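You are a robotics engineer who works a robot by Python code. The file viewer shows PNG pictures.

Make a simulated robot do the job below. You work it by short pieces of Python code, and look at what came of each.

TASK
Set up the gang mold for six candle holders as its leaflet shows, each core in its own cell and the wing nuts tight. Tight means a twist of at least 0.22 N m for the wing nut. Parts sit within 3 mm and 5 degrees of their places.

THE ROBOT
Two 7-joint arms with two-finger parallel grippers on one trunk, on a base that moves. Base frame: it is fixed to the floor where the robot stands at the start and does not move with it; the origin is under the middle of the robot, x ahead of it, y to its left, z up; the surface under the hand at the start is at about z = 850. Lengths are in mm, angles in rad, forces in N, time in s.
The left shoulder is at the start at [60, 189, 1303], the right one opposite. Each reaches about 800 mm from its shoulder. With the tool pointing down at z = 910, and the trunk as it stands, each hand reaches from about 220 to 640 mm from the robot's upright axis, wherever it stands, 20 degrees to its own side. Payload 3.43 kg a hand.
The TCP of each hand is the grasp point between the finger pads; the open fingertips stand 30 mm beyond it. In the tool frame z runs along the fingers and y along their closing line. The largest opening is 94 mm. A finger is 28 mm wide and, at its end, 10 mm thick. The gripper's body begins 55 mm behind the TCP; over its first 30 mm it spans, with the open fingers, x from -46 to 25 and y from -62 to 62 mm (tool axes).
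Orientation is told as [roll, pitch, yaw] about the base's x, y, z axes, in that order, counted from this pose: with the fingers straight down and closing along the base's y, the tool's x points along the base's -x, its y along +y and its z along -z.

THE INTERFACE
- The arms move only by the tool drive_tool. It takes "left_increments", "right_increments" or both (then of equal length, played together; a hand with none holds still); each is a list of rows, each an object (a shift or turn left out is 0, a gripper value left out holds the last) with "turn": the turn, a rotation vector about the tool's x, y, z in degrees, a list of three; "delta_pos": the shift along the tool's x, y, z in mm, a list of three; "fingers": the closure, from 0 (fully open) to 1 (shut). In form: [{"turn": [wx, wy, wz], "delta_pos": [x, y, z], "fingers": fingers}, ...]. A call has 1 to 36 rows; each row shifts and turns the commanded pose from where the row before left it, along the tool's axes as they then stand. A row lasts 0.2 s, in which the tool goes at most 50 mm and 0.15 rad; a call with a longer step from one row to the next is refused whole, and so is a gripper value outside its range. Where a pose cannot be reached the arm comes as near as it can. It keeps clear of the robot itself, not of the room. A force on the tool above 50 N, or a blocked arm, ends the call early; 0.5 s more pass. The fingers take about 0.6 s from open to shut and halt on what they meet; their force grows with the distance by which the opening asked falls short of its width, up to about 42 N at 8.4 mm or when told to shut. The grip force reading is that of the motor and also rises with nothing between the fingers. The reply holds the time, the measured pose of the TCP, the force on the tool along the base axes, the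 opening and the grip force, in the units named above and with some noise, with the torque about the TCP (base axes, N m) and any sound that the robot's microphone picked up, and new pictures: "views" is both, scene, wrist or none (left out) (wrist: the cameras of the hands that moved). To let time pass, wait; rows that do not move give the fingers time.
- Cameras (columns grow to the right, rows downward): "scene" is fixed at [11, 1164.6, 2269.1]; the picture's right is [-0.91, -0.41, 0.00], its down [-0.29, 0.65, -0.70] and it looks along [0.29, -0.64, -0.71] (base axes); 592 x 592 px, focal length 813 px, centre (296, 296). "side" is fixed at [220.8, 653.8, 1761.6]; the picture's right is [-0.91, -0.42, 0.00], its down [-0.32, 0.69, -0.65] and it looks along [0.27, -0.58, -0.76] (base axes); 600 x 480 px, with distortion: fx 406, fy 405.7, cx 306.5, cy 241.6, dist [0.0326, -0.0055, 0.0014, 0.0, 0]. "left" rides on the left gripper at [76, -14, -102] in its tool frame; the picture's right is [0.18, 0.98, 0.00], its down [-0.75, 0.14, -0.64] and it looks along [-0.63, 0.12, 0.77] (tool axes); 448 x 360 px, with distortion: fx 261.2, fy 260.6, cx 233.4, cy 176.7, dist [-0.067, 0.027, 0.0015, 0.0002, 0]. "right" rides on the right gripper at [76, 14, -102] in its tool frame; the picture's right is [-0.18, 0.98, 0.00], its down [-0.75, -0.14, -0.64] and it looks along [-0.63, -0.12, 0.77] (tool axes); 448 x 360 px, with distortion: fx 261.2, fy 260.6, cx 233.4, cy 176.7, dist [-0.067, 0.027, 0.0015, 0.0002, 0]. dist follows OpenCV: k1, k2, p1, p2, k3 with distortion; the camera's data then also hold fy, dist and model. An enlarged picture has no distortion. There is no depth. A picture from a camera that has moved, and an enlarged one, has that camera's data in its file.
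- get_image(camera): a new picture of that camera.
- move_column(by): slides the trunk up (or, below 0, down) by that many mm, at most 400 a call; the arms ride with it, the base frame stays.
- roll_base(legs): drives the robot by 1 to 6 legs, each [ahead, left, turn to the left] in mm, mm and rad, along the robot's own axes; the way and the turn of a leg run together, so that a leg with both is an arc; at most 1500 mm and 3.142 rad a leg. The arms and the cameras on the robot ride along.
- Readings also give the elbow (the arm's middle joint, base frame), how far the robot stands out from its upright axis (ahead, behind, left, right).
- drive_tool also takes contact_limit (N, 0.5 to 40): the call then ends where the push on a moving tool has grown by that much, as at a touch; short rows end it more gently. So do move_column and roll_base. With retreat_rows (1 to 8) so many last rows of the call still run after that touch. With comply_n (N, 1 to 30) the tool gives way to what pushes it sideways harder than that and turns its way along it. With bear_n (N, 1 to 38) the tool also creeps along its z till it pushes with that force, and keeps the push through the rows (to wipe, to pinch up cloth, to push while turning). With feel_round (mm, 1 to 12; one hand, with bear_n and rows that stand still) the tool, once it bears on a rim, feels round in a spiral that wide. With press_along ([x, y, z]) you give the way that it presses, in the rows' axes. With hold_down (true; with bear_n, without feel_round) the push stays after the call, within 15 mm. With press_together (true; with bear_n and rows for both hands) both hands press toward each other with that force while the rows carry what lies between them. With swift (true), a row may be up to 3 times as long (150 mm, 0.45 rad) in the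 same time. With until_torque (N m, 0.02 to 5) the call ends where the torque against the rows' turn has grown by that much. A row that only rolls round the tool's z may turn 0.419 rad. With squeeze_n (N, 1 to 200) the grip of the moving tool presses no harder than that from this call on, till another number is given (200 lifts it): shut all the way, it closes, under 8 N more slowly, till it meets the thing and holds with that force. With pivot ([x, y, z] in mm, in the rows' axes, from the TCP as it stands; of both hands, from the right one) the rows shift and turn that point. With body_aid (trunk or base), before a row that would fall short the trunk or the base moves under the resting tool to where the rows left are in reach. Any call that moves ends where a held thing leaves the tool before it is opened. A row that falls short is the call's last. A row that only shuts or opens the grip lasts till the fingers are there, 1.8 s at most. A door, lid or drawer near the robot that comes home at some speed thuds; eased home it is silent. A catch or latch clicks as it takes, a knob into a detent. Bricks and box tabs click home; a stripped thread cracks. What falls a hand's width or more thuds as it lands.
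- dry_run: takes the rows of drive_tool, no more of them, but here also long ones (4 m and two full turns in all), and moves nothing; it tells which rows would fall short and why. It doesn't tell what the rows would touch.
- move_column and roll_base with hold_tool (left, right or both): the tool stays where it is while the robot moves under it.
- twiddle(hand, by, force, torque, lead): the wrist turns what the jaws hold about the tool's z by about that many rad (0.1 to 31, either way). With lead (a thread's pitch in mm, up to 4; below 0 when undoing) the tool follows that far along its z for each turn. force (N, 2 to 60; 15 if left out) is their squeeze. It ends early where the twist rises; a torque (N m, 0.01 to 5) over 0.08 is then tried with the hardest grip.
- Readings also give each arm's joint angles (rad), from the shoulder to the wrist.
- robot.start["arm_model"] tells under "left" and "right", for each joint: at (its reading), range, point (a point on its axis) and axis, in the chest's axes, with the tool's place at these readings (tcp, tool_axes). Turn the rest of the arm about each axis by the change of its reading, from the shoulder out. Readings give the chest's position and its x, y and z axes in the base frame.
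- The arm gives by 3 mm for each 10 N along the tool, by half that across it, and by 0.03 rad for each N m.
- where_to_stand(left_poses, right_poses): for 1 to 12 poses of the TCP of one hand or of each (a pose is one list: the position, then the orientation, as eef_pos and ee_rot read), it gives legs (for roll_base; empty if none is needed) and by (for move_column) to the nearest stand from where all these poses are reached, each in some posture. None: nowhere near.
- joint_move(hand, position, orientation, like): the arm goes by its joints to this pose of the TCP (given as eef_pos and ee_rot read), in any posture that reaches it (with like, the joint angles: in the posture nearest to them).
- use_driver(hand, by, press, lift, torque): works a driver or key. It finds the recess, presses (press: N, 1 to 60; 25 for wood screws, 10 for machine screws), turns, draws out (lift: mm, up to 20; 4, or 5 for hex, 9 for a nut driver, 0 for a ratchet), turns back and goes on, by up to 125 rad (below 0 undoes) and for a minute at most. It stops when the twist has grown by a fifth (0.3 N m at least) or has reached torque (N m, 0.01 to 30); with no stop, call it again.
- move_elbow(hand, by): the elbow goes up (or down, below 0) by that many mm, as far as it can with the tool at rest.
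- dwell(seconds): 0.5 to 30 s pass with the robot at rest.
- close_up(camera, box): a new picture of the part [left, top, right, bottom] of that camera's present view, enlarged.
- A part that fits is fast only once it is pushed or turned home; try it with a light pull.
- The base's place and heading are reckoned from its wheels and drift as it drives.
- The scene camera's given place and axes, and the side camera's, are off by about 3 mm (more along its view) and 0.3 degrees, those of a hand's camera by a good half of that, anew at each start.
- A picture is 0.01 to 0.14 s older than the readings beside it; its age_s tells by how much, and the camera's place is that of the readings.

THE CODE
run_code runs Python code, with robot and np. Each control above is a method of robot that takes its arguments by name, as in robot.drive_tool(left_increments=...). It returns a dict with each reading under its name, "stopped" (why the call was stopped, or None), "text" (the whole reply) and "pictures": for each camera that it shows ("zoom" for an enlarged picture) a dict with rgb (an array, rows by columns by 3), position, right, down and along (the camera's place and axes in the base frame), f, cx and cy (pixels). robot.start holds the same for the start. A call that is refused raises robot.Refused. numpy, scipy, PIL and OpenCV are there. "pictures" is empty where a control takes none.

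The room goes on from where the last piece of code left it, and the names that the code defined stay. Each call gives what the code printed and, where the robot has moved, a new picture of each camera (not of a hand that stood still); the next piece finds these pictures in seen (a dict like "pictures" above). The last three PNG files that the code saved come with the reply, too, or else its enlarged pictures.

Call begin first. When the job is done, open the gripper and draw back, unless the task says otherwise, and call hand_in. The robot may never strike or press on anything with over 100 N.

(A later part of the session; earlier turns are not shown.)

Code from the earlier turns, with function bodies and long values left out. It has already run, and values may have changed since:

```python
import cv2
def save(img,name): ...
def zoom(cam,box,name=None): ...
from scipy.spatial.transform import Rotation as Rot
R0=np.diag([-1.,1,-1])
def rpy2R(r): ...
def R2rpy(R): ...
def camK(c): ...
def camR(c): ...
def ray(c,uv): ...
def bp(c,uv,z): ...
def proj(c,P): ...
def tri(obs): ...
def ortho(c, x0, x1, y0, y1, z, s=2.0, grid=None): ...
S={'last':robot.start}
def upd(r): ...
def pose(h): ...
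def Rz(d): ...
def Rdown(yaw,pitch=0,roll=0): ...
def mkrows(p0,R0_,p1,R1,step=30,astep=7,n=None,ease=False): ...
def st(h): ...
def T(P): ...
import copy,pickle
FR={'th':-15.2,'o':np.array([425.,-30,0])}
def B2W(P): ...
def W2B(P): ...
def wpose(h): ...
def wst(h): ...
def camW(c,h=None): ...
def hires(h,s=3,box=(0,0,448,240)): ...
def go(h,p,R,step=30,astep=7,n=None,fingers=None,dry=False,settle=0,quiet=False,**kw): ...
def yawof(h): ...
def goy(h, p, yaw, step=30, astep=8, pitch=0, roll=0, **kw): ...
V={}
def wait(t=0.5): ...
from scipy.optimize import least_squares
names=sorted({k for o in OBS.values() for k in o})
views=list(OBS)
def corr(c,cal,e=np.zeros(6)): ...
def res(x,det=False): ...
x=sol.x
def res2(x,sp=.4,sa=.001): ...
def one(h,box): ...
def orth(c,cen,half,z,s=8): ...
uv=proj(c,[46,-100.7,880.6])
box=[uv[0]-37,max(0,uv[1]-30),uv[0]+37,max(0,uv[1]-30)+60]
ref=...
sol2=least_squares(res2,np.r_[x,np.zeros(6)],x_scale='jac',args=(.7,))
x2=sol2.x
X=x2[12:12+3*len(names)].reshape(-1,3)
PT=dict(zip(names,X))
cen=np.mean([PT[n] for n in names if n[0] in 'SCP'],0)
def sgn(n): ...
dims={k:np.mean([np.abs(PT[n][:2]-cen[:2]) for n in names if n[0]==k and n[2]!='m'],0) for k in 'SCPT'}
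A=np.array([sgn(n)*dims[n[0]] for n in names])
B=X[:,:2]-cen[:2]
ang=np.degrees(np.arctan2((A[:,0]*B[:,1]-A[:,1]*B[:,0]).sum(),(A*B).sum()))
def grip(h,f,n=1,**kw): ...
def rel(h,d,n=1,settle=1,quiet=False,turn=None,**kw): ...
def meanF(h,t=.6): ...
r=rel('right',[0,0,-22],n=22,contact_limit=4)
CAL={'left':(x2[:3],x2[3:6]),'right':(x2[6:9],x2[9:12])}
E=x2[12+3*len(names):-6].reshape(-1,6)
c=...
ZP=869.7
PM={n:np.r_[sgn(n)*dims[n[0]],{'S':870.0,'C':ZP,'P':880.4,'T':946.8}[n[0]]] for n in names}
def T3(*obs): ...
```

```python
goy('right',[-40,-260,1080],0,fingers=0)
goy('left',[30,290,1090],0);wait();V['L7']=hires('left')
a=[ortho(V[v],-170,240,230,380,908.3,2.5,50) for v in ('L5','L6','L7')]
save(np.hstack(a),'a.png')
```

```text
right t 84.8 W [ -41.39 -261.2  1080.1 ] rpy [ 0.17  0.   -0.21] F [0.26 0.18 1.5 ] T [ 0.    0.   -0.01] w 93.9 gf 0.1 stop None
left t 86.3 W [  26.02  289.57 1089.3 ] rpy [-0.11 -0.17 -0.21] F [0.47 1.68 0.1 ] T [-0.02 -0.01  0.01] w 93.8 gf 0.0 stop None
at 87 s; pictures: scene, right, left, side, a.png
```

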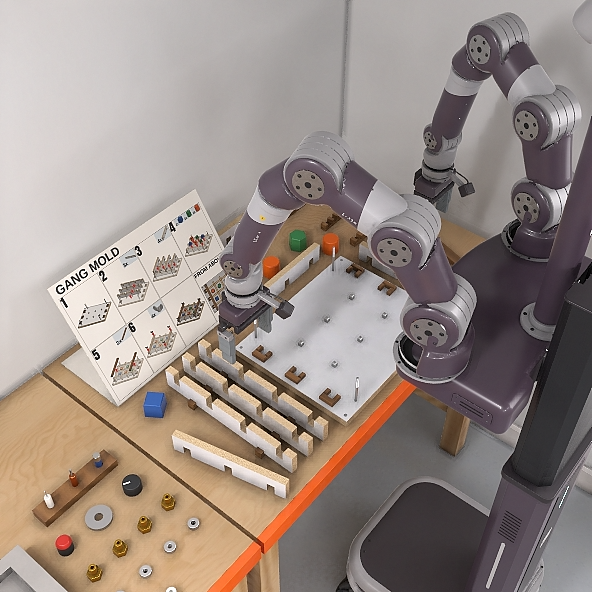

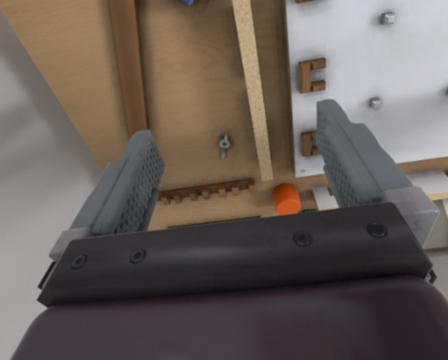

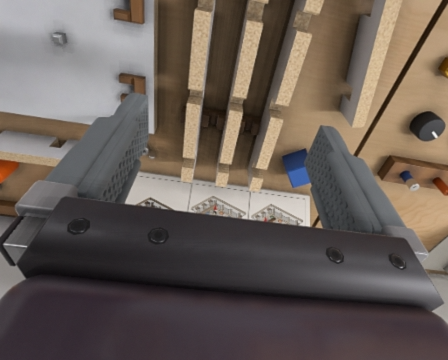

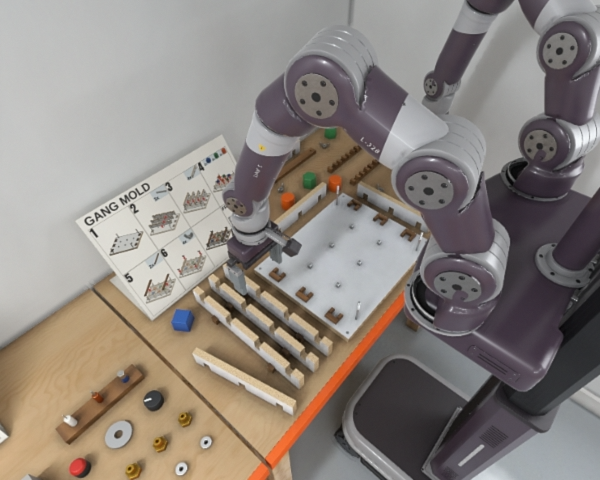

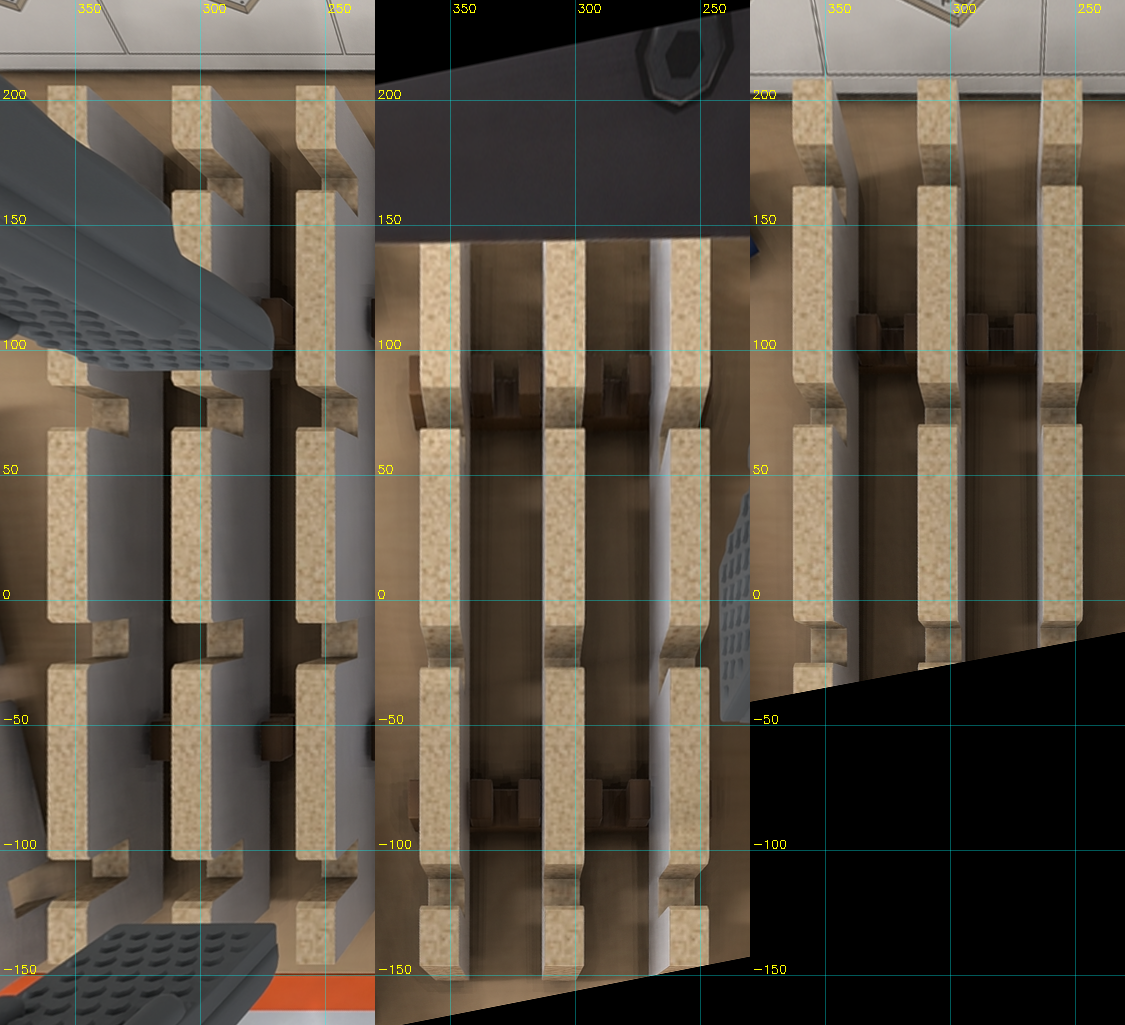

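```python
ARM={'left':np.array([-1.4,.4,0]),'right':np.array([1.4,-.4,0])}
MS={'left':[],'right':[]}
for v in views+['L7']:
    p,R=V[v]['tool'];pc,Rc=V[v]['raw'];MS[V[v]['hand']].append(((pc-p)@R,Rc@R))
def mount(h):
    t=np.mean([m[0] for m in MS[h]],0);u,s,vt=np.linalg.svd(np.mean([m[1] for m in MS[h]],0));return t,u@vt
def camW(c,h=None):
    d=dict(c); Rm=camR(c)@Rz(FR['th']); p=B2W(c['position'])
    d['raw']=(p.copy(),Rm.copy()); d['hand']=h
    if h in CAL:
        t0,M=mount(h);Rt=Rm.T@M;d['ctool']=(p-Rt@t0+ARM[h],Rt)
        rv,t=CAL[h]; p=p+t@Rm+ARM[h]; Rm=Rot.from_rotvec(rv).as_matrix()@Rm
    d['position']=p;d['right'],d['down'],d['along']=Rm
    return d
def cpose(h,learn=True):
    c=camW(robot.get_image(camera=h)['pictures'][h],h)
    if learn:
        p,R=wpose(h);pc,Rc=c['raw'];m=((pc-p)@R,Rc@R)
        if np.abs(m[0]-MS[h][-1][0]).max()>.4 and np.abs(m[0]-mount(h)[0]).max()<5: MS[h].append(m)
    return c['ctool']
def cst(h):
    p,R=cpose(h);r=S['last']
    print(h,'cW',p,'rpy',np.degrees(R2rpy(R)),'F',np.array(r[h+'_wrist_force'])@Rz(FR['th']),'T',np.array(r[h+'_torque'])@Rz(FR['th']),'w',r[h+'_width'],'gf',r[h+'_grip_force'])
def fine(h,p,yaw,pitch=0,roll=0,tol=.5,atol=.15,it=4,quiet=False,R=None):
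    Rt=Rdown(yaw,pitch,roll) if R is None else R
    for i in range(it):
        p0,Ra=cpose(h);d=np.array(p,float)-p0;rv=np.degrees(Rot.from_matrix(Rt@Ra.T).as_rotvec())
        if np.abs(d[:2]).max()<tol and abs(d[2])<2*tol and np.abs(rv).max()<atol: break
        k=1 if i==0 else .8
        rel(h,d*k,turn=rv*k,n=max(1,int(np.ceil(max(np.linalg.norm(d)/10,np.linalg.norm(rv)/4)))),settle=2,quiet=True)
    if not quiet: cst(h)
def fw(w): return float(np.clip(1-w/94.,0,1))
goy('left',[31,254,960],0,fingers=fw(36));fine('left',[30.3,254,950],0)
c=hires('left',3,(150,0,299,200));V['t']=c
save(ortho(c,-60,110,200,310,908.3,4,10),'a.png')
```

```text
left t 88.4 W [ 28.82 253.22 961.4 ] rpy [ 0.06  0.17 -0.1 ] F [-0.92 -0.04  1.2 ] T [-0.02  0.03  0.01] w 36.1 gf 0.0 stop None
left cW [ 30.6  253.59 950.97] rpy [-0.13  0.04 -0.1 ] F [-0.42  0.4   0.  ] T [0.03 0.01 0.02] w 36.1 gf 0.1
at 91 s; pictures: scene, left, side, a.png
```

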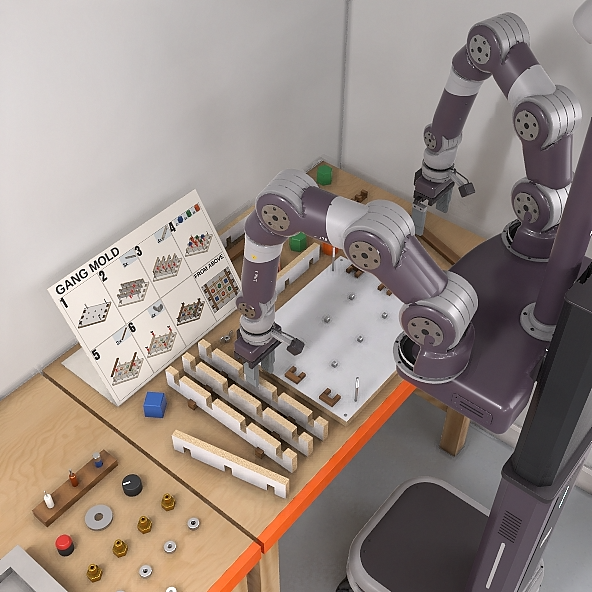

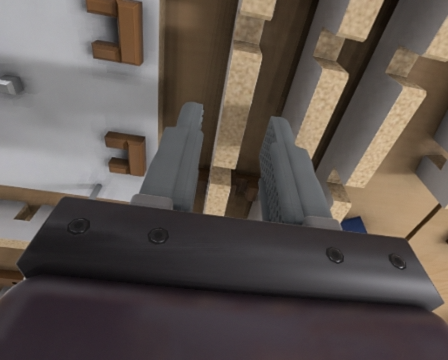

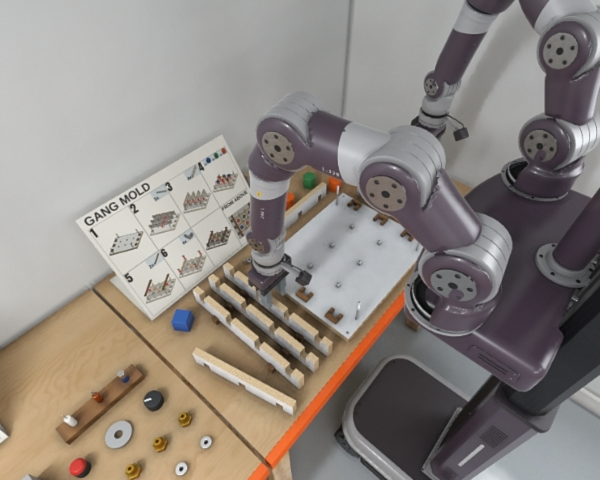

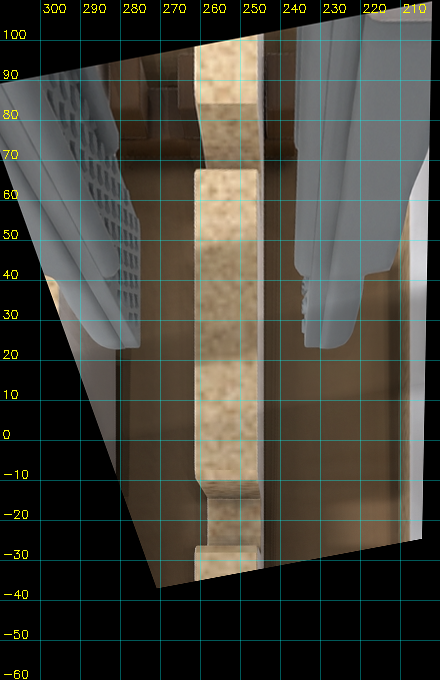

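```python
def down(h,z,lim=6,step=5,**kw):
    p,_=cpose(h);d=z-p[2];n=int(np.ceil(abs(d)/step));n=min(n,35)
    r=rel(h,[0,0,d],n=max(n,1),contact_limit=lim,quiet=True,**kw)
    if r['stopped']: print('STOP',r['stopped'][:40])
    return r
r=down('left',903);fine('left',[29.3,253.6,903],0)
grip('left',1,n=3,squeeze_n=200);cst('left');print(meanF('left'))
c=hires('left',3,(150,0,299,120));V['t']=c
save(ortho(c,-40,40,220,290,908.3,8,10),'a.png')
```

```text
left cW [ 28.98 255.15 903.78] rpy [ 0.19 -0.26  0.34] F [-0.02 -0.32  1.  ] T [-0.04  0.01  0.  ] w 36.1 gf 0.1
left t 98.0 W [ 30.59 254.33 903.9 ] rpy [ 0.17 -0.29  0.3 ] F [-1.19 -0.95  1.  ] T [-0.04 -0.02 -0.04] w 19.8 gf 42.2 stop None
left cW [ 29.21 254.6  903.95] rpy [ 0.19 -0.2   0.26] F [-1.19 -0.95  1.  ] T [-0.04 -0.02 -0.04] w 19.8 gf 42.2
[-0.38  0.13  0.09]
at 99 s; pictures: scene, left, side, a.png
```

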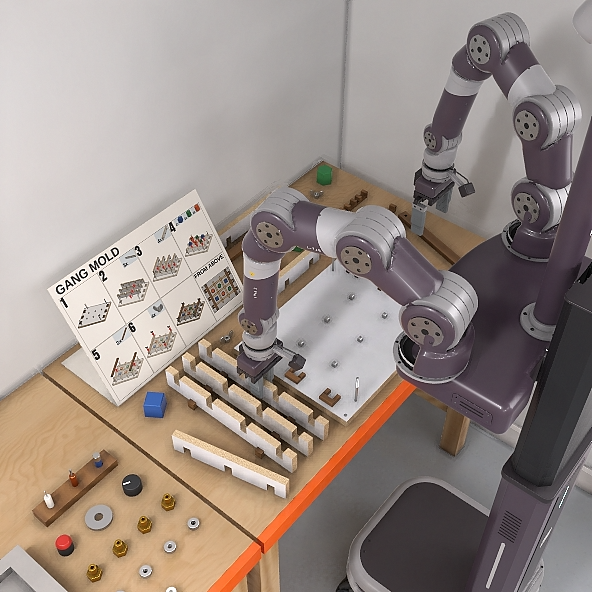

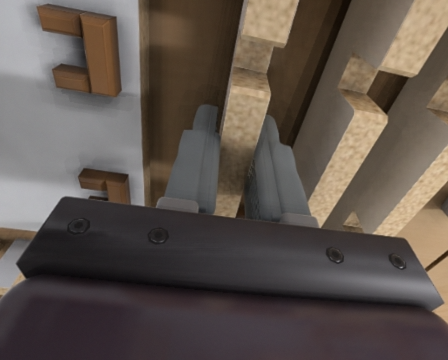

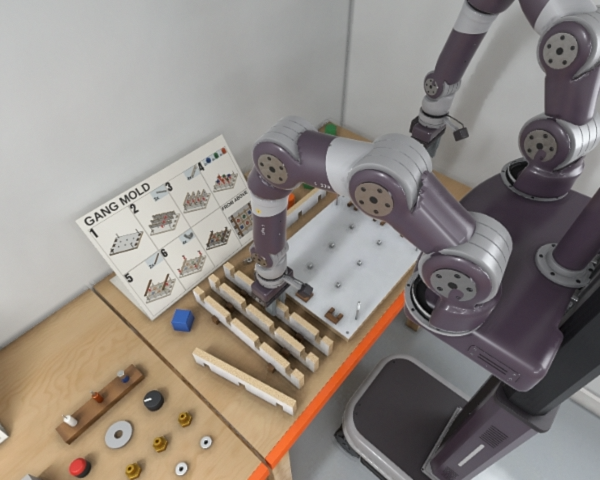

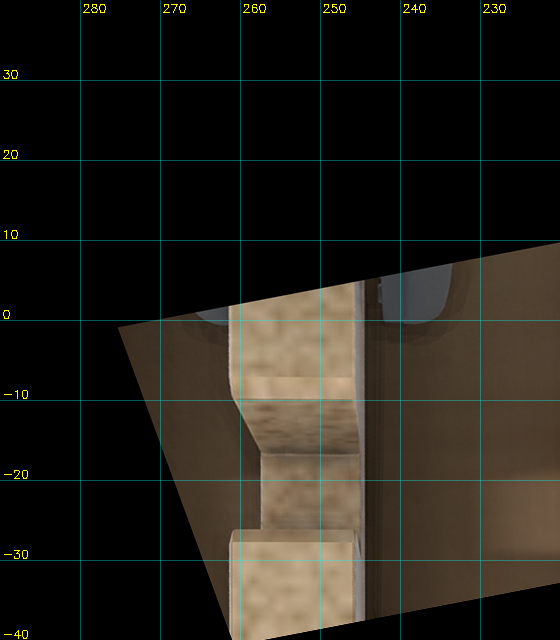

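```python
z=zoom('left',[160,90,320,220]);z2=zoom('right',[70,120,200,235])
save(np.hstack([cv2.resize(z['rgb'],(672,540)),cv2.resize(z2['rgb'],(610,540))]),'a.png')
```

```text
at 99 s; pictures: a.png
```

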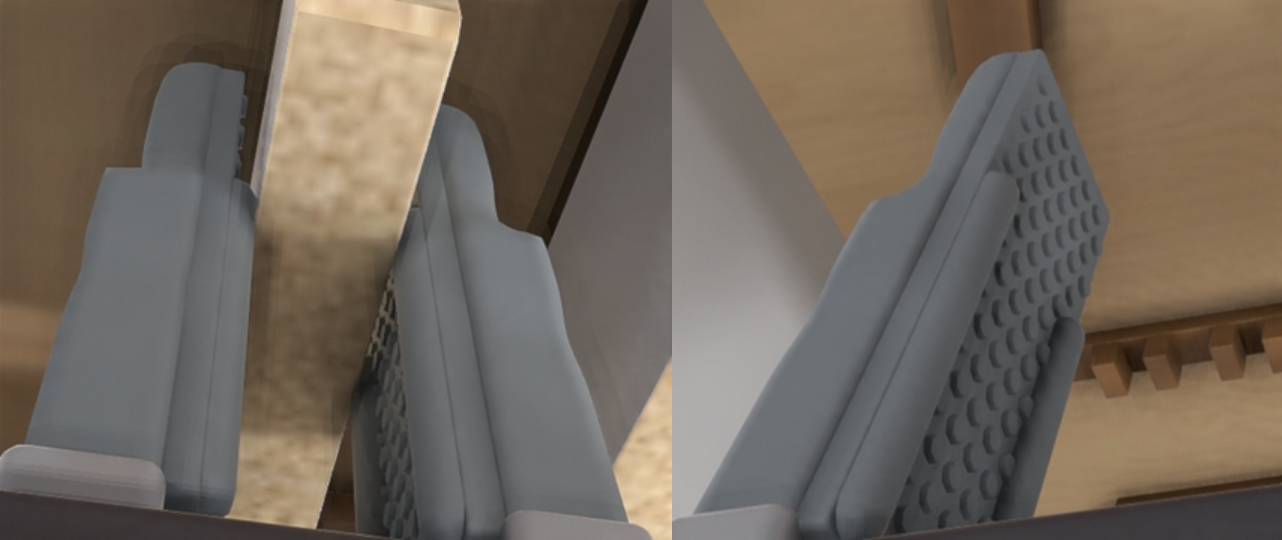

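```python
r=rel('left',[0,0,20],n=8,contact_limit=10);print(meanF('left'));
goy('left',[30,254,1025],0,step=20)
goy('left',[40,120,1025],-45,step=20,astep=5)
goy('left',[95,0,1025],-90,step=20,astep=5)
print(meanF('left'))
r=down('left',935)
fine('left',[95.8,0.8,935],-90)
```

```text
left t 100.9 W [ 30.05 254.8  924.3 ] rpy [ 0.17 -0.29  0.42] F [-0.61 -0.06 -1.6 ] T [-0.01  0.02 -0.02] w 19.8 gf 42.0 stop None
[-0.05 -0.05 -1.54]
left t 103.4 W [  29.47  253.5  1023.7 ] rpy [-0.11  0.17 -0.1 ] F [ 0.3  -0.33 -1.5 ] T [ 0.01 -0.03 -0.03] w 19.8 gf 41.5 stop None
left t 105.7 W [  39.5   119.59 1025.8 ] rpy [  0.23  -0.06 -45.13] F [-0.82  0.71 -2.1 ] T [0.01 0.   0.03] w 19.8 gf 41.7 stop None
left t 108.8 W [  96.75   -0.86 1023.5 ] rpy [ -0.29   0.06 -89.88] F [-0.63  0.03 -2.2 ] T [ 0.   -0.01 -0.01] w 19.8 gf 42.3 stop None
[-0.03  0.12 -1.94]
left cW [ 95.47   1.52 934.89] rpy [  0.34   0.13 -90.39] F [-0.04 -0.22 -1.9 ] T [ 0.04  0.02 -0.01] w 19.8 gf 41.9
at 116 s; pictures: scene, left, side
```

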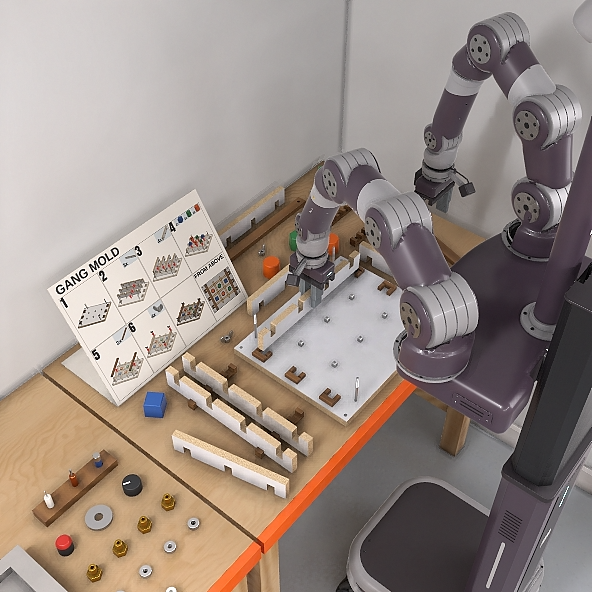

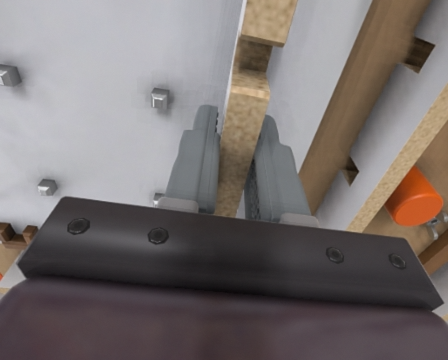

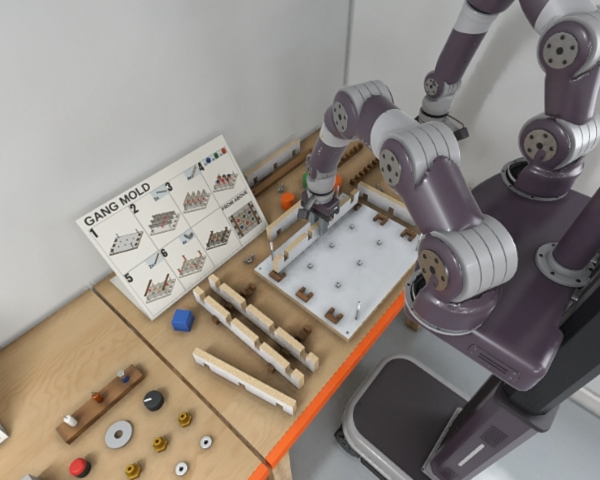

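```python
def look(cam,P,half):
    h=cam if cam in CAL else None
    c0=camW(robot.get_image(camera=cam)['pictures'][cam],h)
    uv=proj(c0,P);H,Wd=c0['rgb'].shape[:2];hy=half*H/Wd
    x0=np.clip(uv[0]-half,0,Wd-2*half);y0=np.clip(uv[1]-hy,0,H-2*hy)
    z=robot.close_up(camera=cam,box=[float(x0),float(y0),float(x0+2*half),float(y0+2*hy)])['pictures']['zoom']
    return camW(z,h)
def tile(ims,H=None):
    H=H or max(i.shape[0] for i in ims)
    return np.hstack([np.pad(i,((0,H-i.shape[0]),(0,4),(0,0))) for i in ims])
a=look('scene',[95,175,885],30);b=look('scene',[95,-175,885],30)
c=hires('left',3,(20,0,310,120))
save(tile([a['rgb'],b['rgb']]),'a.png')
save(tile([ortho(c,-70,120,-40,80,880.4,4,10),ortho(c,-70,120,-40,80,939.2,4,10)]),'b.png')
```

```text
at 116 s; pictures: a.png, b.png
```

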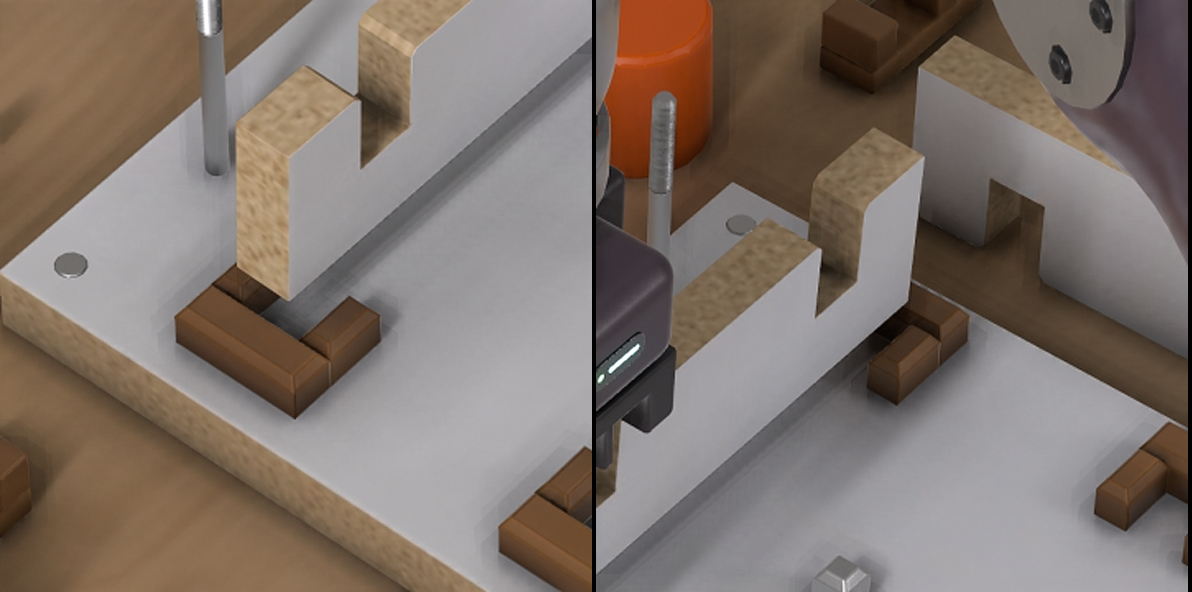

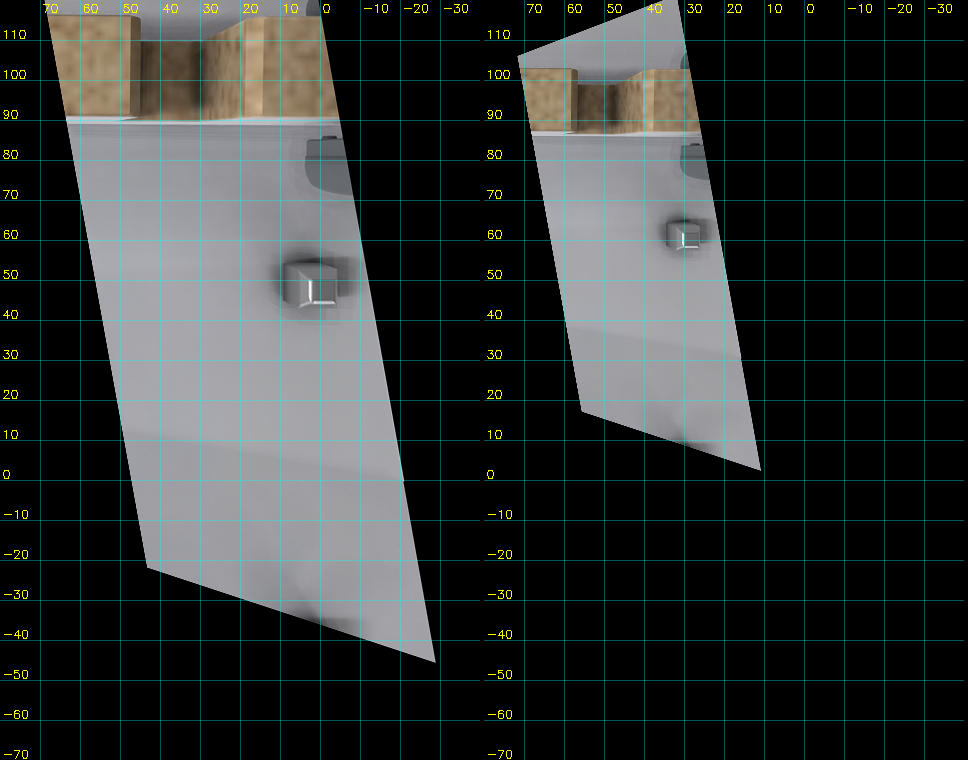

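```python
ea=bp(a,[70.5,265],870)-PM['Sfl'];eb=bp(b,[144.5,224],870)-PM['Sfr'];print(ea,bp(a,[3,272],ZP)-PM['Cfl'],eb,bp(b,[137,183],ZP)-PM['Cfr'])
zt=939.2
print(bp(a,[237,123],zt+1)-ea,bp(a,[290,156],zt+1)-ea,bp(a,[237,265],zt-49)-ea,bp(a,[289,298],zt-49)-ea)
print(bp(b,[277,128],zt-1)-eb,bp(b,[327,156],zt-1)-eb,bp(b,[315,301],zt-51)-eb)
print('bracket',bp(a,[177,339],ZP)-ea,bp(a,[294,415],ZP)-ea,bp(a,[379,346],ZP)-ea,bp(a,[294,388],ZP+9)-ea)
print('bracket',bp(b,[299,402],ZP)-eb,bp(b,[371,342],ZP)-eb)
print(np.degrees(S['last']['left_joint angles']))
```

```text
[2.56 4.04 0.  ] [2.03 3.82 0.  ] [2.15 2.19 0.  ] [1.86 2.3  0.  ]
[103.51 175.98 940.2 ] [ 87.98 175.91 940.2 ] [105.87 175.82 890.2 ] [ 90.3  175.77 890.2 ]
[ 101.14 -175.61  938.2 ] [  85.6  -175.18  938.2 ] [  86.37 -175.91  888.2 ]
bracket [113.98 188.36 869.7 ] [ 78.59 188.41 869.7 ] [ 77.  160.7 869.7] [ 78.65 187.95 878.7 ]
bracket [  78.51 -160.19  869.7 ] [  77.35 -189.13  869.7 ]
[-24.98  62.28  19.31  72.48  -0.69  25.5  -64.8 ]
at 116 s; pictures: none, as the robot has not moved
```

```python
rel('left',[0,-.5,-4],turn=[-.2,0,.35],n=2,settle=2,quiet=True);cst('left')
r=down('left',913,lim=8,step=1);cst('left');print(meanF('left'))
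```

```text
left cW [ 95.16   0.87 929.05] rpy [  0.44   0.07 -89.94] F [ 0.34  1.03 -2.  ] T [ 0.    0.   -0.02] w 19.8 gf 41.8
STOP stopped in row 16 (left hand): the force
left cW [ 94.41   0.97 919.73] rpy [  0.52  -0.55 -89.96] F [ 0.11  3.76 -0.7 ] T [-0.17 -0.04  0.  ] w 19.8 gf 41.7
[0.98 3.28 0.21]
at 122 s; pictures: scene, left, side
```

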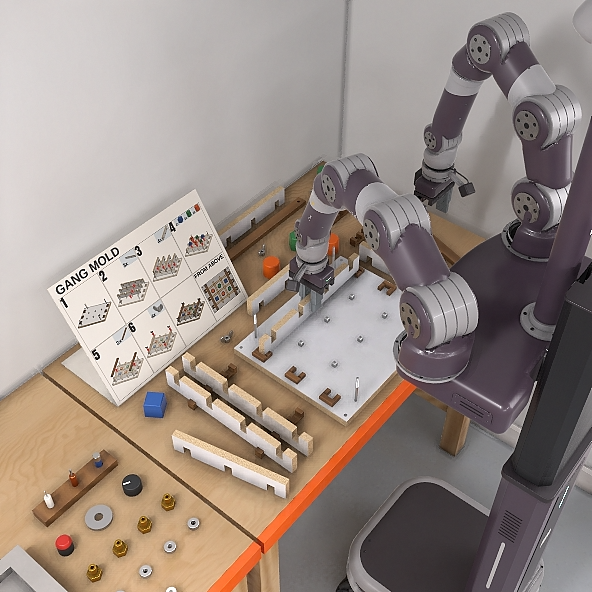

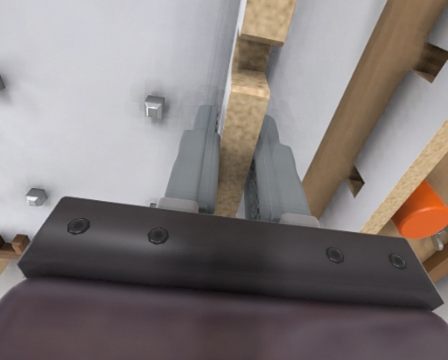

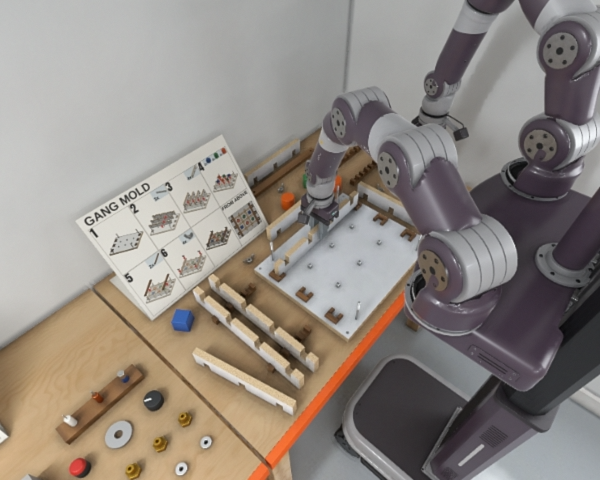

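```python
a=look('scene',[95,175,885],25);b=look('scene',[95,-175,885],25)
save(tile([a['rgb'],b['rgb']]),'a.png')
```

```text
at 122 s; pictures: a.png
```

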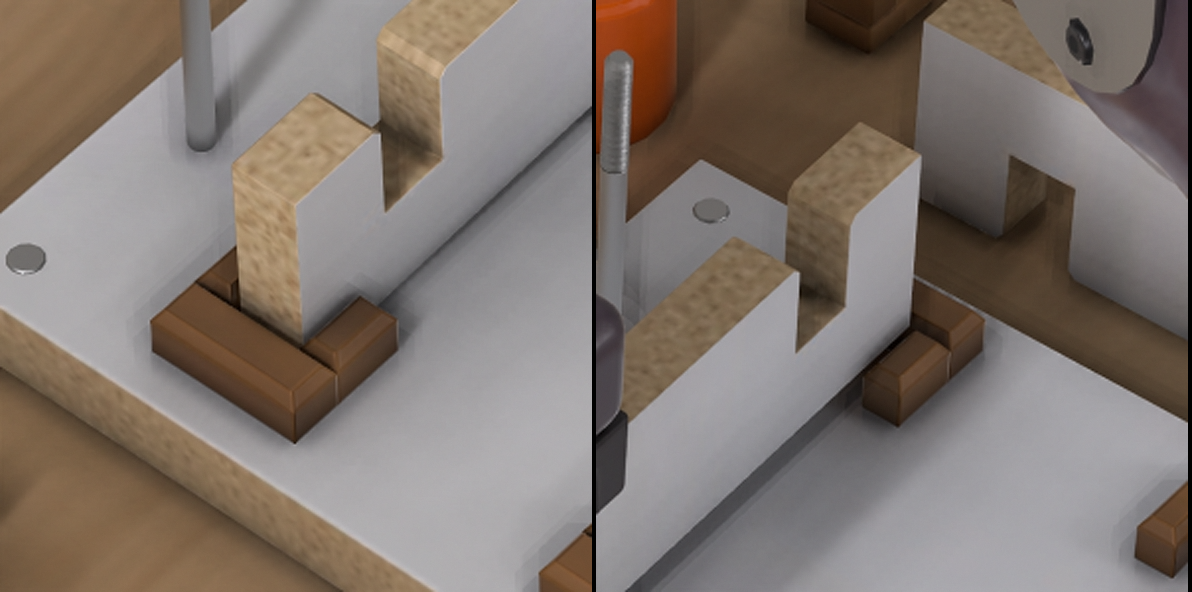

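```python
rel('left',[0,1.5,0],n=2,settle=2,quiet=True);cst('left');print(meanF('left'))
r=down('left',912,lim=10,step=1);cst('left');print(meanF('left'))
a=look('scene',[95,175,885],25);b=look('scene',[95,-175,885],25)
save(tile([a['rgb'],b['rgb']]),'a.png')
```

```text
left cW [ 96.05   1.62 920.2 ] rpy [  0.49  -0.13 -89.97] F [-0.65 -0.28 -1.7 ] T [ 0.03  0.02 -0.02] w 19.8 gf 42.0
[-0.42 -0.3  -1.59]
left cW [ 96.51   1.93 915.98] rpy [  0.47   0.1  -90.06] F [-1.17  0.1   7.  ] T [ 0.17  0.14 -0.15] w 19.8 gf 42.2
[-1.71  0.45  7.05]
at 126 s; pictures: scene, left, side, a.png
```

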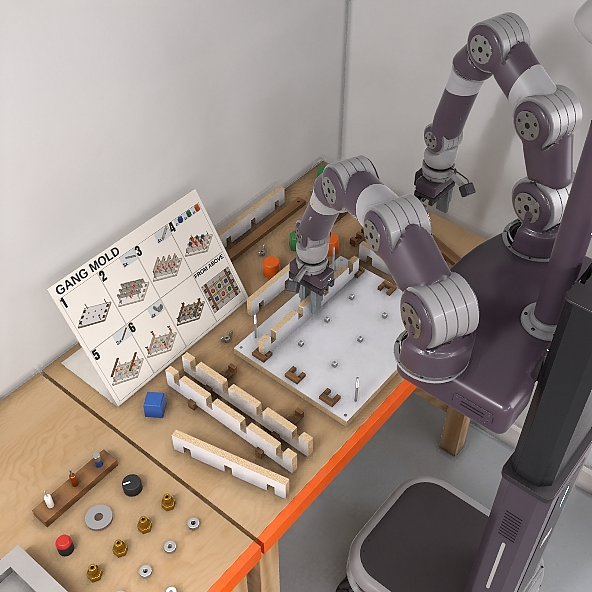

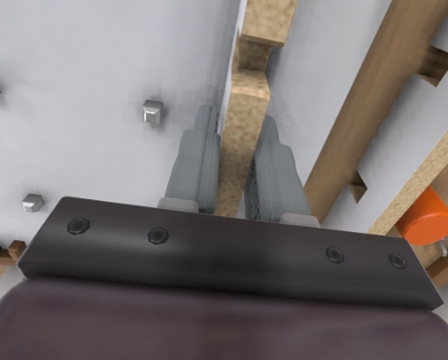

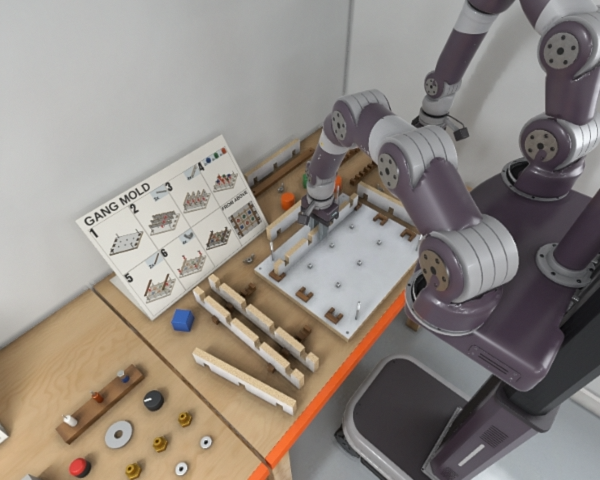

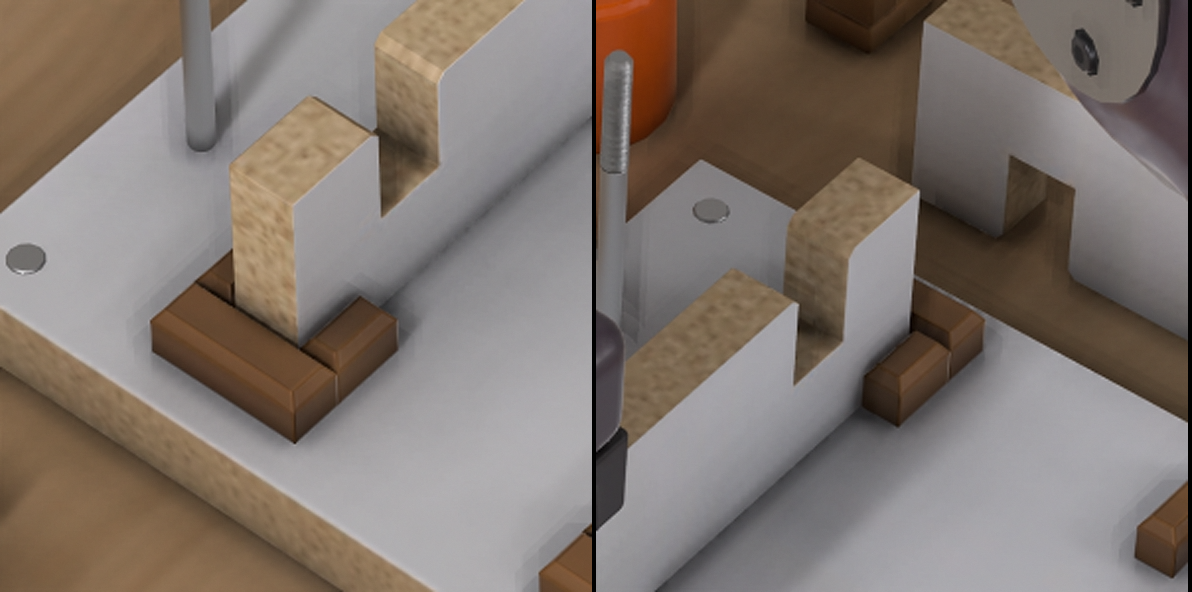

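```python
rel('left',[-.5,0,2],n=1,quiet=True)
grip('left',fw(36),n=3);rel('left',[0,0,30],n=4,contact_limit=8,quiet=True);goy('left',[95,0,1020],-90)
def pick_long(y):
    goy('left',[30,y,1000],0);goy('left',[30,y,950],0,quiet=True);fine('left',[29.5,y,945],0,it=2,atol=.25)
    r=down('left',896);assert not r['stopped']
    fine('left',[29.5,y,896],0,it=2,atol=.3,tol=.8)
    grip('left',1,n=3);cst('left')
    p,R=cpose('left')
    r=rel('left',[0,0,20],n=8,contact_limit=10);assert not r['stopped']
    return 908.3-p[2]
def inhand(h,dz,box,x0,x1,y0,y1,s=8,zm=3,grid=10):
    # ortho view in the hand's own frame (x ahead, y left, origin at the TCP)
    c=hires(h,zm,box);p,R=c['ctool'];M=R@R0.T
    d=dict(c);d['position']=(c['position']-p)@M
    for k in ('right','down','along'): d[k]=c[k]@M
    V['ih']=d
    return ortho(d,x0,x1,y0,y1,dz,s,grid)
dz=pick_long(303.7);print(dz)
save(inhand('left',dz,(170,0,319,120),-75,-15,-25,25),'a.png')
```

```text
left t 128.0 W [ 96.63   0.35 915.  ] rpy [  0.4    0.   -89.99] F [ 0.11 -0.39 -0.4 ] T [ 0.01 -0.03 -0.02] w 36.0 gf 0.0 stop None
left t 130.7 W [  95.25   -2.21 1020.4 ] rpy [ -0.11   0.   -89.99] F [-0.23  0.46  0.5 ] T [0.02 0.01 0.03] w 36.0 gf 0.0 stop None
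left t 134.1 W [  28.88  304.87 1000.2 ] rpy [-0.23 -0.29  0.19] F [1.06 0.29 0.1 ] T [0.02 0.03 0.02] w 36.0 gf 0.1 stop None
left cW [ 28.2  303.58 945.3 ] rpy [-0.05  0.02 -0.19] F [ 0.15 -0.17  0.7 ] T [-0.04 -0.    0.  ] w 36.0 gf 0.1
left cW [ 29.3  303.07 895.12] rpy [-0.05  0.09 -0.11] F [ 1.3   0.56 -0.9 ] T [0.01 0.   0.  ] w 36.0 gf 0.0
left t 140.9 W [ 31.37 304.1  895.7 ] rpy [ 0.06  0.11 -0.21] F [-0.14  0.89 -0.5 ] T [ 0.02  0.06 -0.01] w 20.0 gf 41.7 stop None
left cW [ 29.42 302.73 895.16] rpy [-0.04  0.14 -0.11] F [-0.14  0.89 -0.5 ] T [ 0.02  0.06 -0.01] w 20.0 gf 41.7
left t 143.1 W [ 30.99 303.99 914.8 ] rpy [ 0.06  0.11 -0.21] F [-0.81  0.3  -0.8 ] T [ 0.02 -0.01 -0.01] w 20.0 gf 42.1 stop None
13.144772303349782
at 143 s; pictures: scene, left, side, a.png
```

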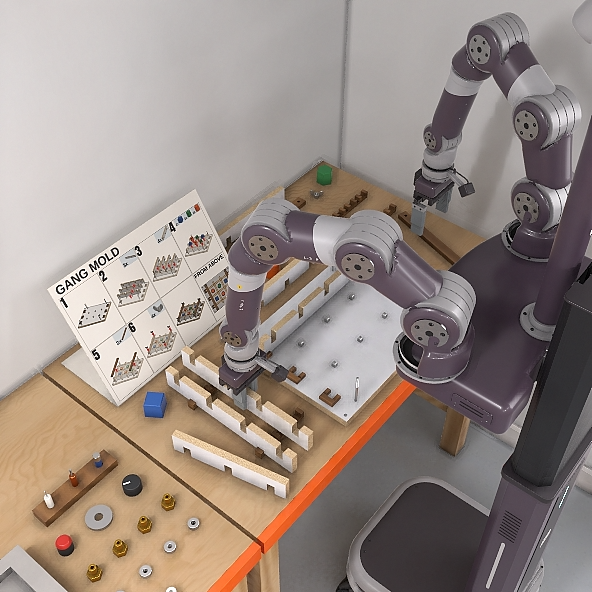

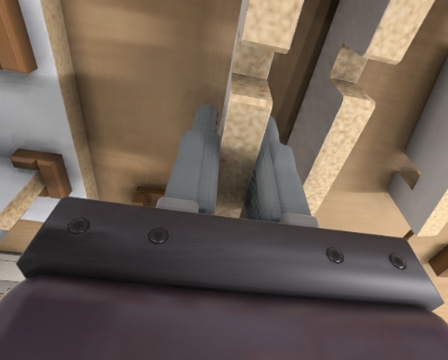

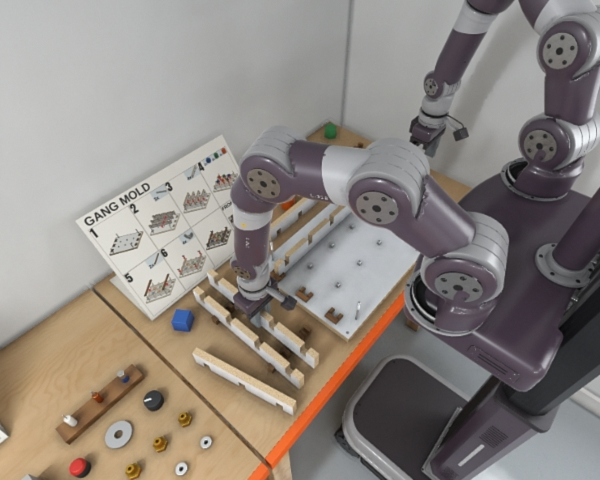

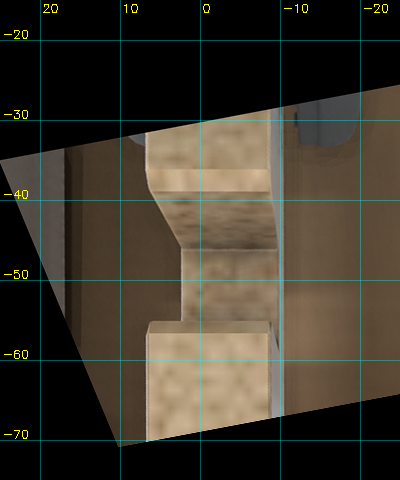

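```python
def FT(h,t=.6):
    Fs=[];Ts=[]
    for i in range(2):
        r=wait(.5);Fs.append(r[h+'_mean force']);Ts.append(r[h+'_torque'])
    return np.mean(Fs,0)@Rz(FR['th']),np.mean(Ts,0)@Rz(FR['th'])
def seat(h,zs,lim=7,tries=6,yawfix=True,tolz=1.3):
    F0,T0=FT(h)
    for i in range(tries):
        r=down(h,zs-3.5,lim=lim,step=1);p,R=cpose(h);F,Tq=FT(h);F=F-F0;Tq=Tq-T0
        print(i,'p',p,'rpy',np.degrees(R2rpy(R)),'dF',F,'dT',Tq)
        if p[2]<zs+tolz: return True
        d=np.zeros(3);d[:2]=np.where(np.abs(F[:2])>.7,np.clip(F[:2]*.4,-1.2,1.2),0)
        dy=np.clip(Tq[2]*2,-.3,.3) if (yawfix and abs(Tq[2])>.06) else 0
        if not d.any() and not dy and F[2]>2: return False
        rel(h,d,turn=[0,0,dy],n=1,settle=2,quiet=True)
    return False
def place_long(x,dz,fx,fy):
    p,_=wpose('left')
    goy('left',[p[0],p[1],1020],0,step=20,quiet=True)
    goy('left',[(x+p[0])/2+10,p[1]/2,1020],-45,step=20,astep=5,quiet=True)
    goy('left',[x,0,1020],-90,step=20,astep=5,quiet=True)
    zs=ZP+50-dz
    fine('left',[x+fx,fy,1020],-90,it=1,quiet=True)
    r=down('left',zs+18);assert not r['stopped']
    fine('left',[x+fx,fy,zs+18],-90,it=4,atol=.2)
    return seat('left',zs)
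print(place_long(0,dz,1.0,1.8))
a=look('scene',[0,175,885],25);b=look('scene',[0,-175,885],25)
save(tile([a['rgb'][::2,::2],b['rgb'][::2,::2]]),'a.png')
```

```text
left cW [ -0.37   2.44 925.67] rpy [ -0.07   0.16 -89.73] F [-0.43 -0.32 -1.9 ] T [ 0.07 -0.01 -0.02] w 20.0 gf 42.0
STOP stopped in row 16 (left hand): the force
0 p [ -0.51   1.64 909.28] rpy [  0.06   0.22 -89.96] dF [-1.29  0.16 -0.28] dT [ 0.1  -0.01 -0.1 ]
1 p [  2.2    2.39 906.43] rpy [ -0.     0.36 -90.16] dF [-1.17 -0.87  3.67] dT [-0.19 -0.   -0.11]
True
at 167 s; pictures: scene, left, side, a.png
```

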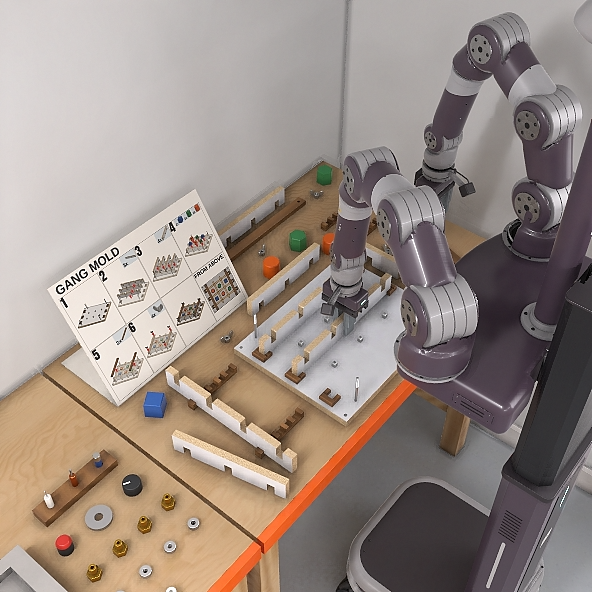

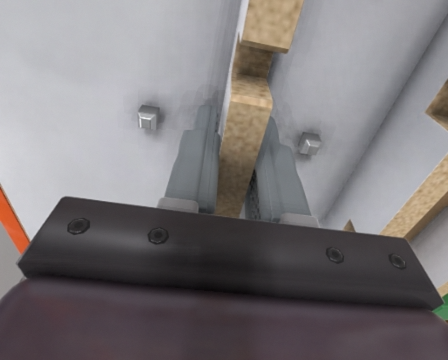

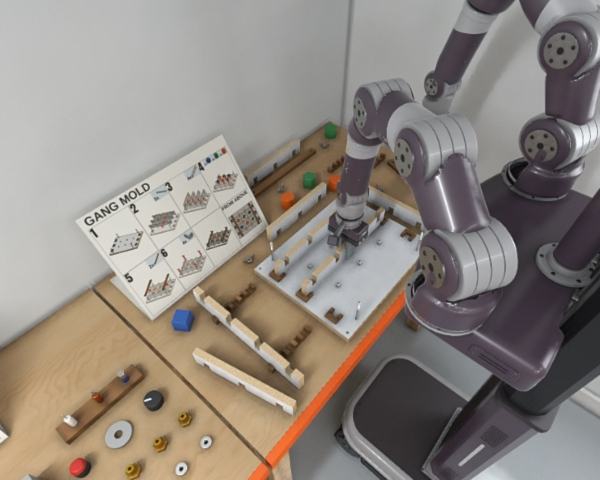

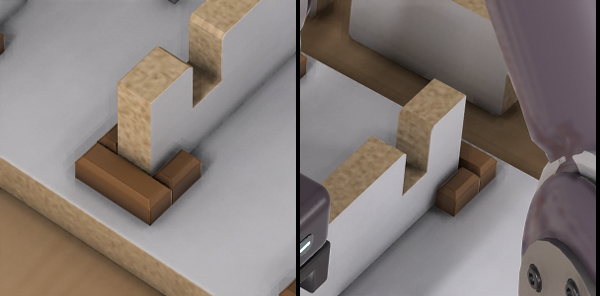

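```python
LOG=[]
def chest(r):
    A=np.array(r['chest axes'],float);b=r['robot x, y, heading'];Rh=Rz(np.degrees(b[2]))
    d=(np.array(r['chest position'])-[b[0],b[1],0])@Rh;zt=A[2]@Rh
    return d,zt[:2]*1000
def upd(r):
    if 'left_eef_pos' in r or 'right_eef_pos' in r:
        d=dict(S['last']); d.update(r); S['last']=d
        if 'chest position' in r:
            dd,zt=chest(d);LOG.append(np.r_[d['t'],dd,zt,d['robot x, y, heading'][:2],B2W(d['left_eef_pos'])[:2],B2W(d['right_eef_pos'])[:2]])
    return r
def release(h,w,up=30):
    rel(h,[0,0,1.5],n=1,quiet=True)
    upd(robot.drive_tool(**{h+'_increments':[{'fingers':fw(w)}]+[{'delta_pos':[0,0,0]}]*3}))
    r=rel(h,[0,0,up],n=int(np.ceil(up/6)),contact_limit=6);assert not r['stopped']
wait();release('left',36);goy('left',[0,0,1020],-90,quiet=True)
dz=pick_long(353.7);print(dz)
save(inhand('left',dz,(170,0,319,120),-75,-15,-25,25),'a.png')
print(np.array(LOG))
```

```text
left t 171.3 W [  0.83   2.21 936.5 ] rpy [ -0.29   0.06 -90.05] F [ 0.47  0.54 -0.6 ] T [ 0.02 -0.   -0.01] w 35.7 gf 0.0 stop None
left t 176.0 W [  32.8   353.02 1000.7 ] rpy [0.06 0.17 0.13] F [-0.54  0.06 -0.4 ] T [-0.03 -0.01  0.  ] w 35.7 gf 0.1 stop None
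left cW [ 28.57 354.29 944.48] rpy [0.14 0.04 0.21] F [-0.12  0.07 -0.7 ] T [-0.02 -0.01 -0.01] w 35.7 gf 0.1
left cW [ 29.68 353.57 894.64] rpy [-0.13 -0.12  0.17] F [-0.81  0.3   0.4 ] T [ 0.04 -0.01  0.  ] w 35.7 gf 0.1
left t 183.8 W [ 31.22 353.1  895.  ] rpy [-0.11 -0.11  0.08] F [-1.38  3.15  0.4 ] T [ 0.11 -0.08 -0.05] w 20.0 gf 42.1 stop None
left cW [ 29.78 353.46 895.65] rpy [-0.2  -0.13 -0.  ] F [-1.38  3.15  0.4 ] T [ 0.11 -0.08 -0.05] w 20.0 gf 42.1
left t 185.8 W [ 31.04 352.64 915.3 ] rpy [-0.17  0.06  0.13] F [-0.61 -0.06 -2.  ] T [ 0.01  0.02 -0.01] w 20.0 gf 42.2 stop None
12.66303834994983
[[ 167.9     0.8    -5.17 1304.6     1.31   -0.99   60.9    73.1     1.51    1.25  -41.31 -262.63]
 [ 168.4     1.09   -5.09 1304.5     1.53   -1.03   60.9    73.1     1.55    1.47  -40.99 -262.64]
 [ 169.6     1.18   -5.07 1304.5     1.6    -0.91   60.9    73.1     1.66    1.09  -41.12 -262.57]
 [ 171.3     0.99   -5.12 1304.5     1.5    -0.94   60.9    73.1     0.83    2.21  -41.21 -262.6 ]
 [ 172.5     0.94   -4.93 1304.5     1.47   -0.84   60.9    73.1    -0.26    0.15  -41.05 -262.45]
 [ 176.      0.59   -2.53 1305.5     1.57    0.33   60.9    73.1    32.8   353.02  -40.75 -260.5 ]
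 [ 177.      0.21   -2.64 1305.6     1.31    0.15   60.9    73.1    27.04  353.61  -39.81 -261.28]
 [ 177.7     0.78   -2.48 1305.5     1.69    0.26   60.9    73.     30.61  354.59  -39.87 -259.54]
 [ 178.4     0.69   -2.51 1305.5     1.67    0.35   60.9    73.1    30.67  353.99  -39.87 -259.54]
 [ 180.8     0.78   -2.48 1305.5     1.76    0.38   60.9    73.1    30.22  354.49  -39.8  -259.42]
 [ 181.6     0.71   -2.6  1305.5     1.69    0.26   60.9    73.1    30.48  354.66  -39.97 -259.57]
 [ 182.7     0.66   -2.41 1305.5     1.67    0.35   60.9    73.1    30.25  354.39  -40.   -259.47]
 [ 183.8     3.01   -2.28 1306.6     1.53    0.84   60.9    73.1    31.22  353.1   -40.09 -260.64]
 [ 185.8     3.12   -2.67 1306.6     1.76    0.38   60.9    73.     31.04  352.64  -39.96 -261.12]]
at 186 s; pictures: scene, left, side, a.png
```

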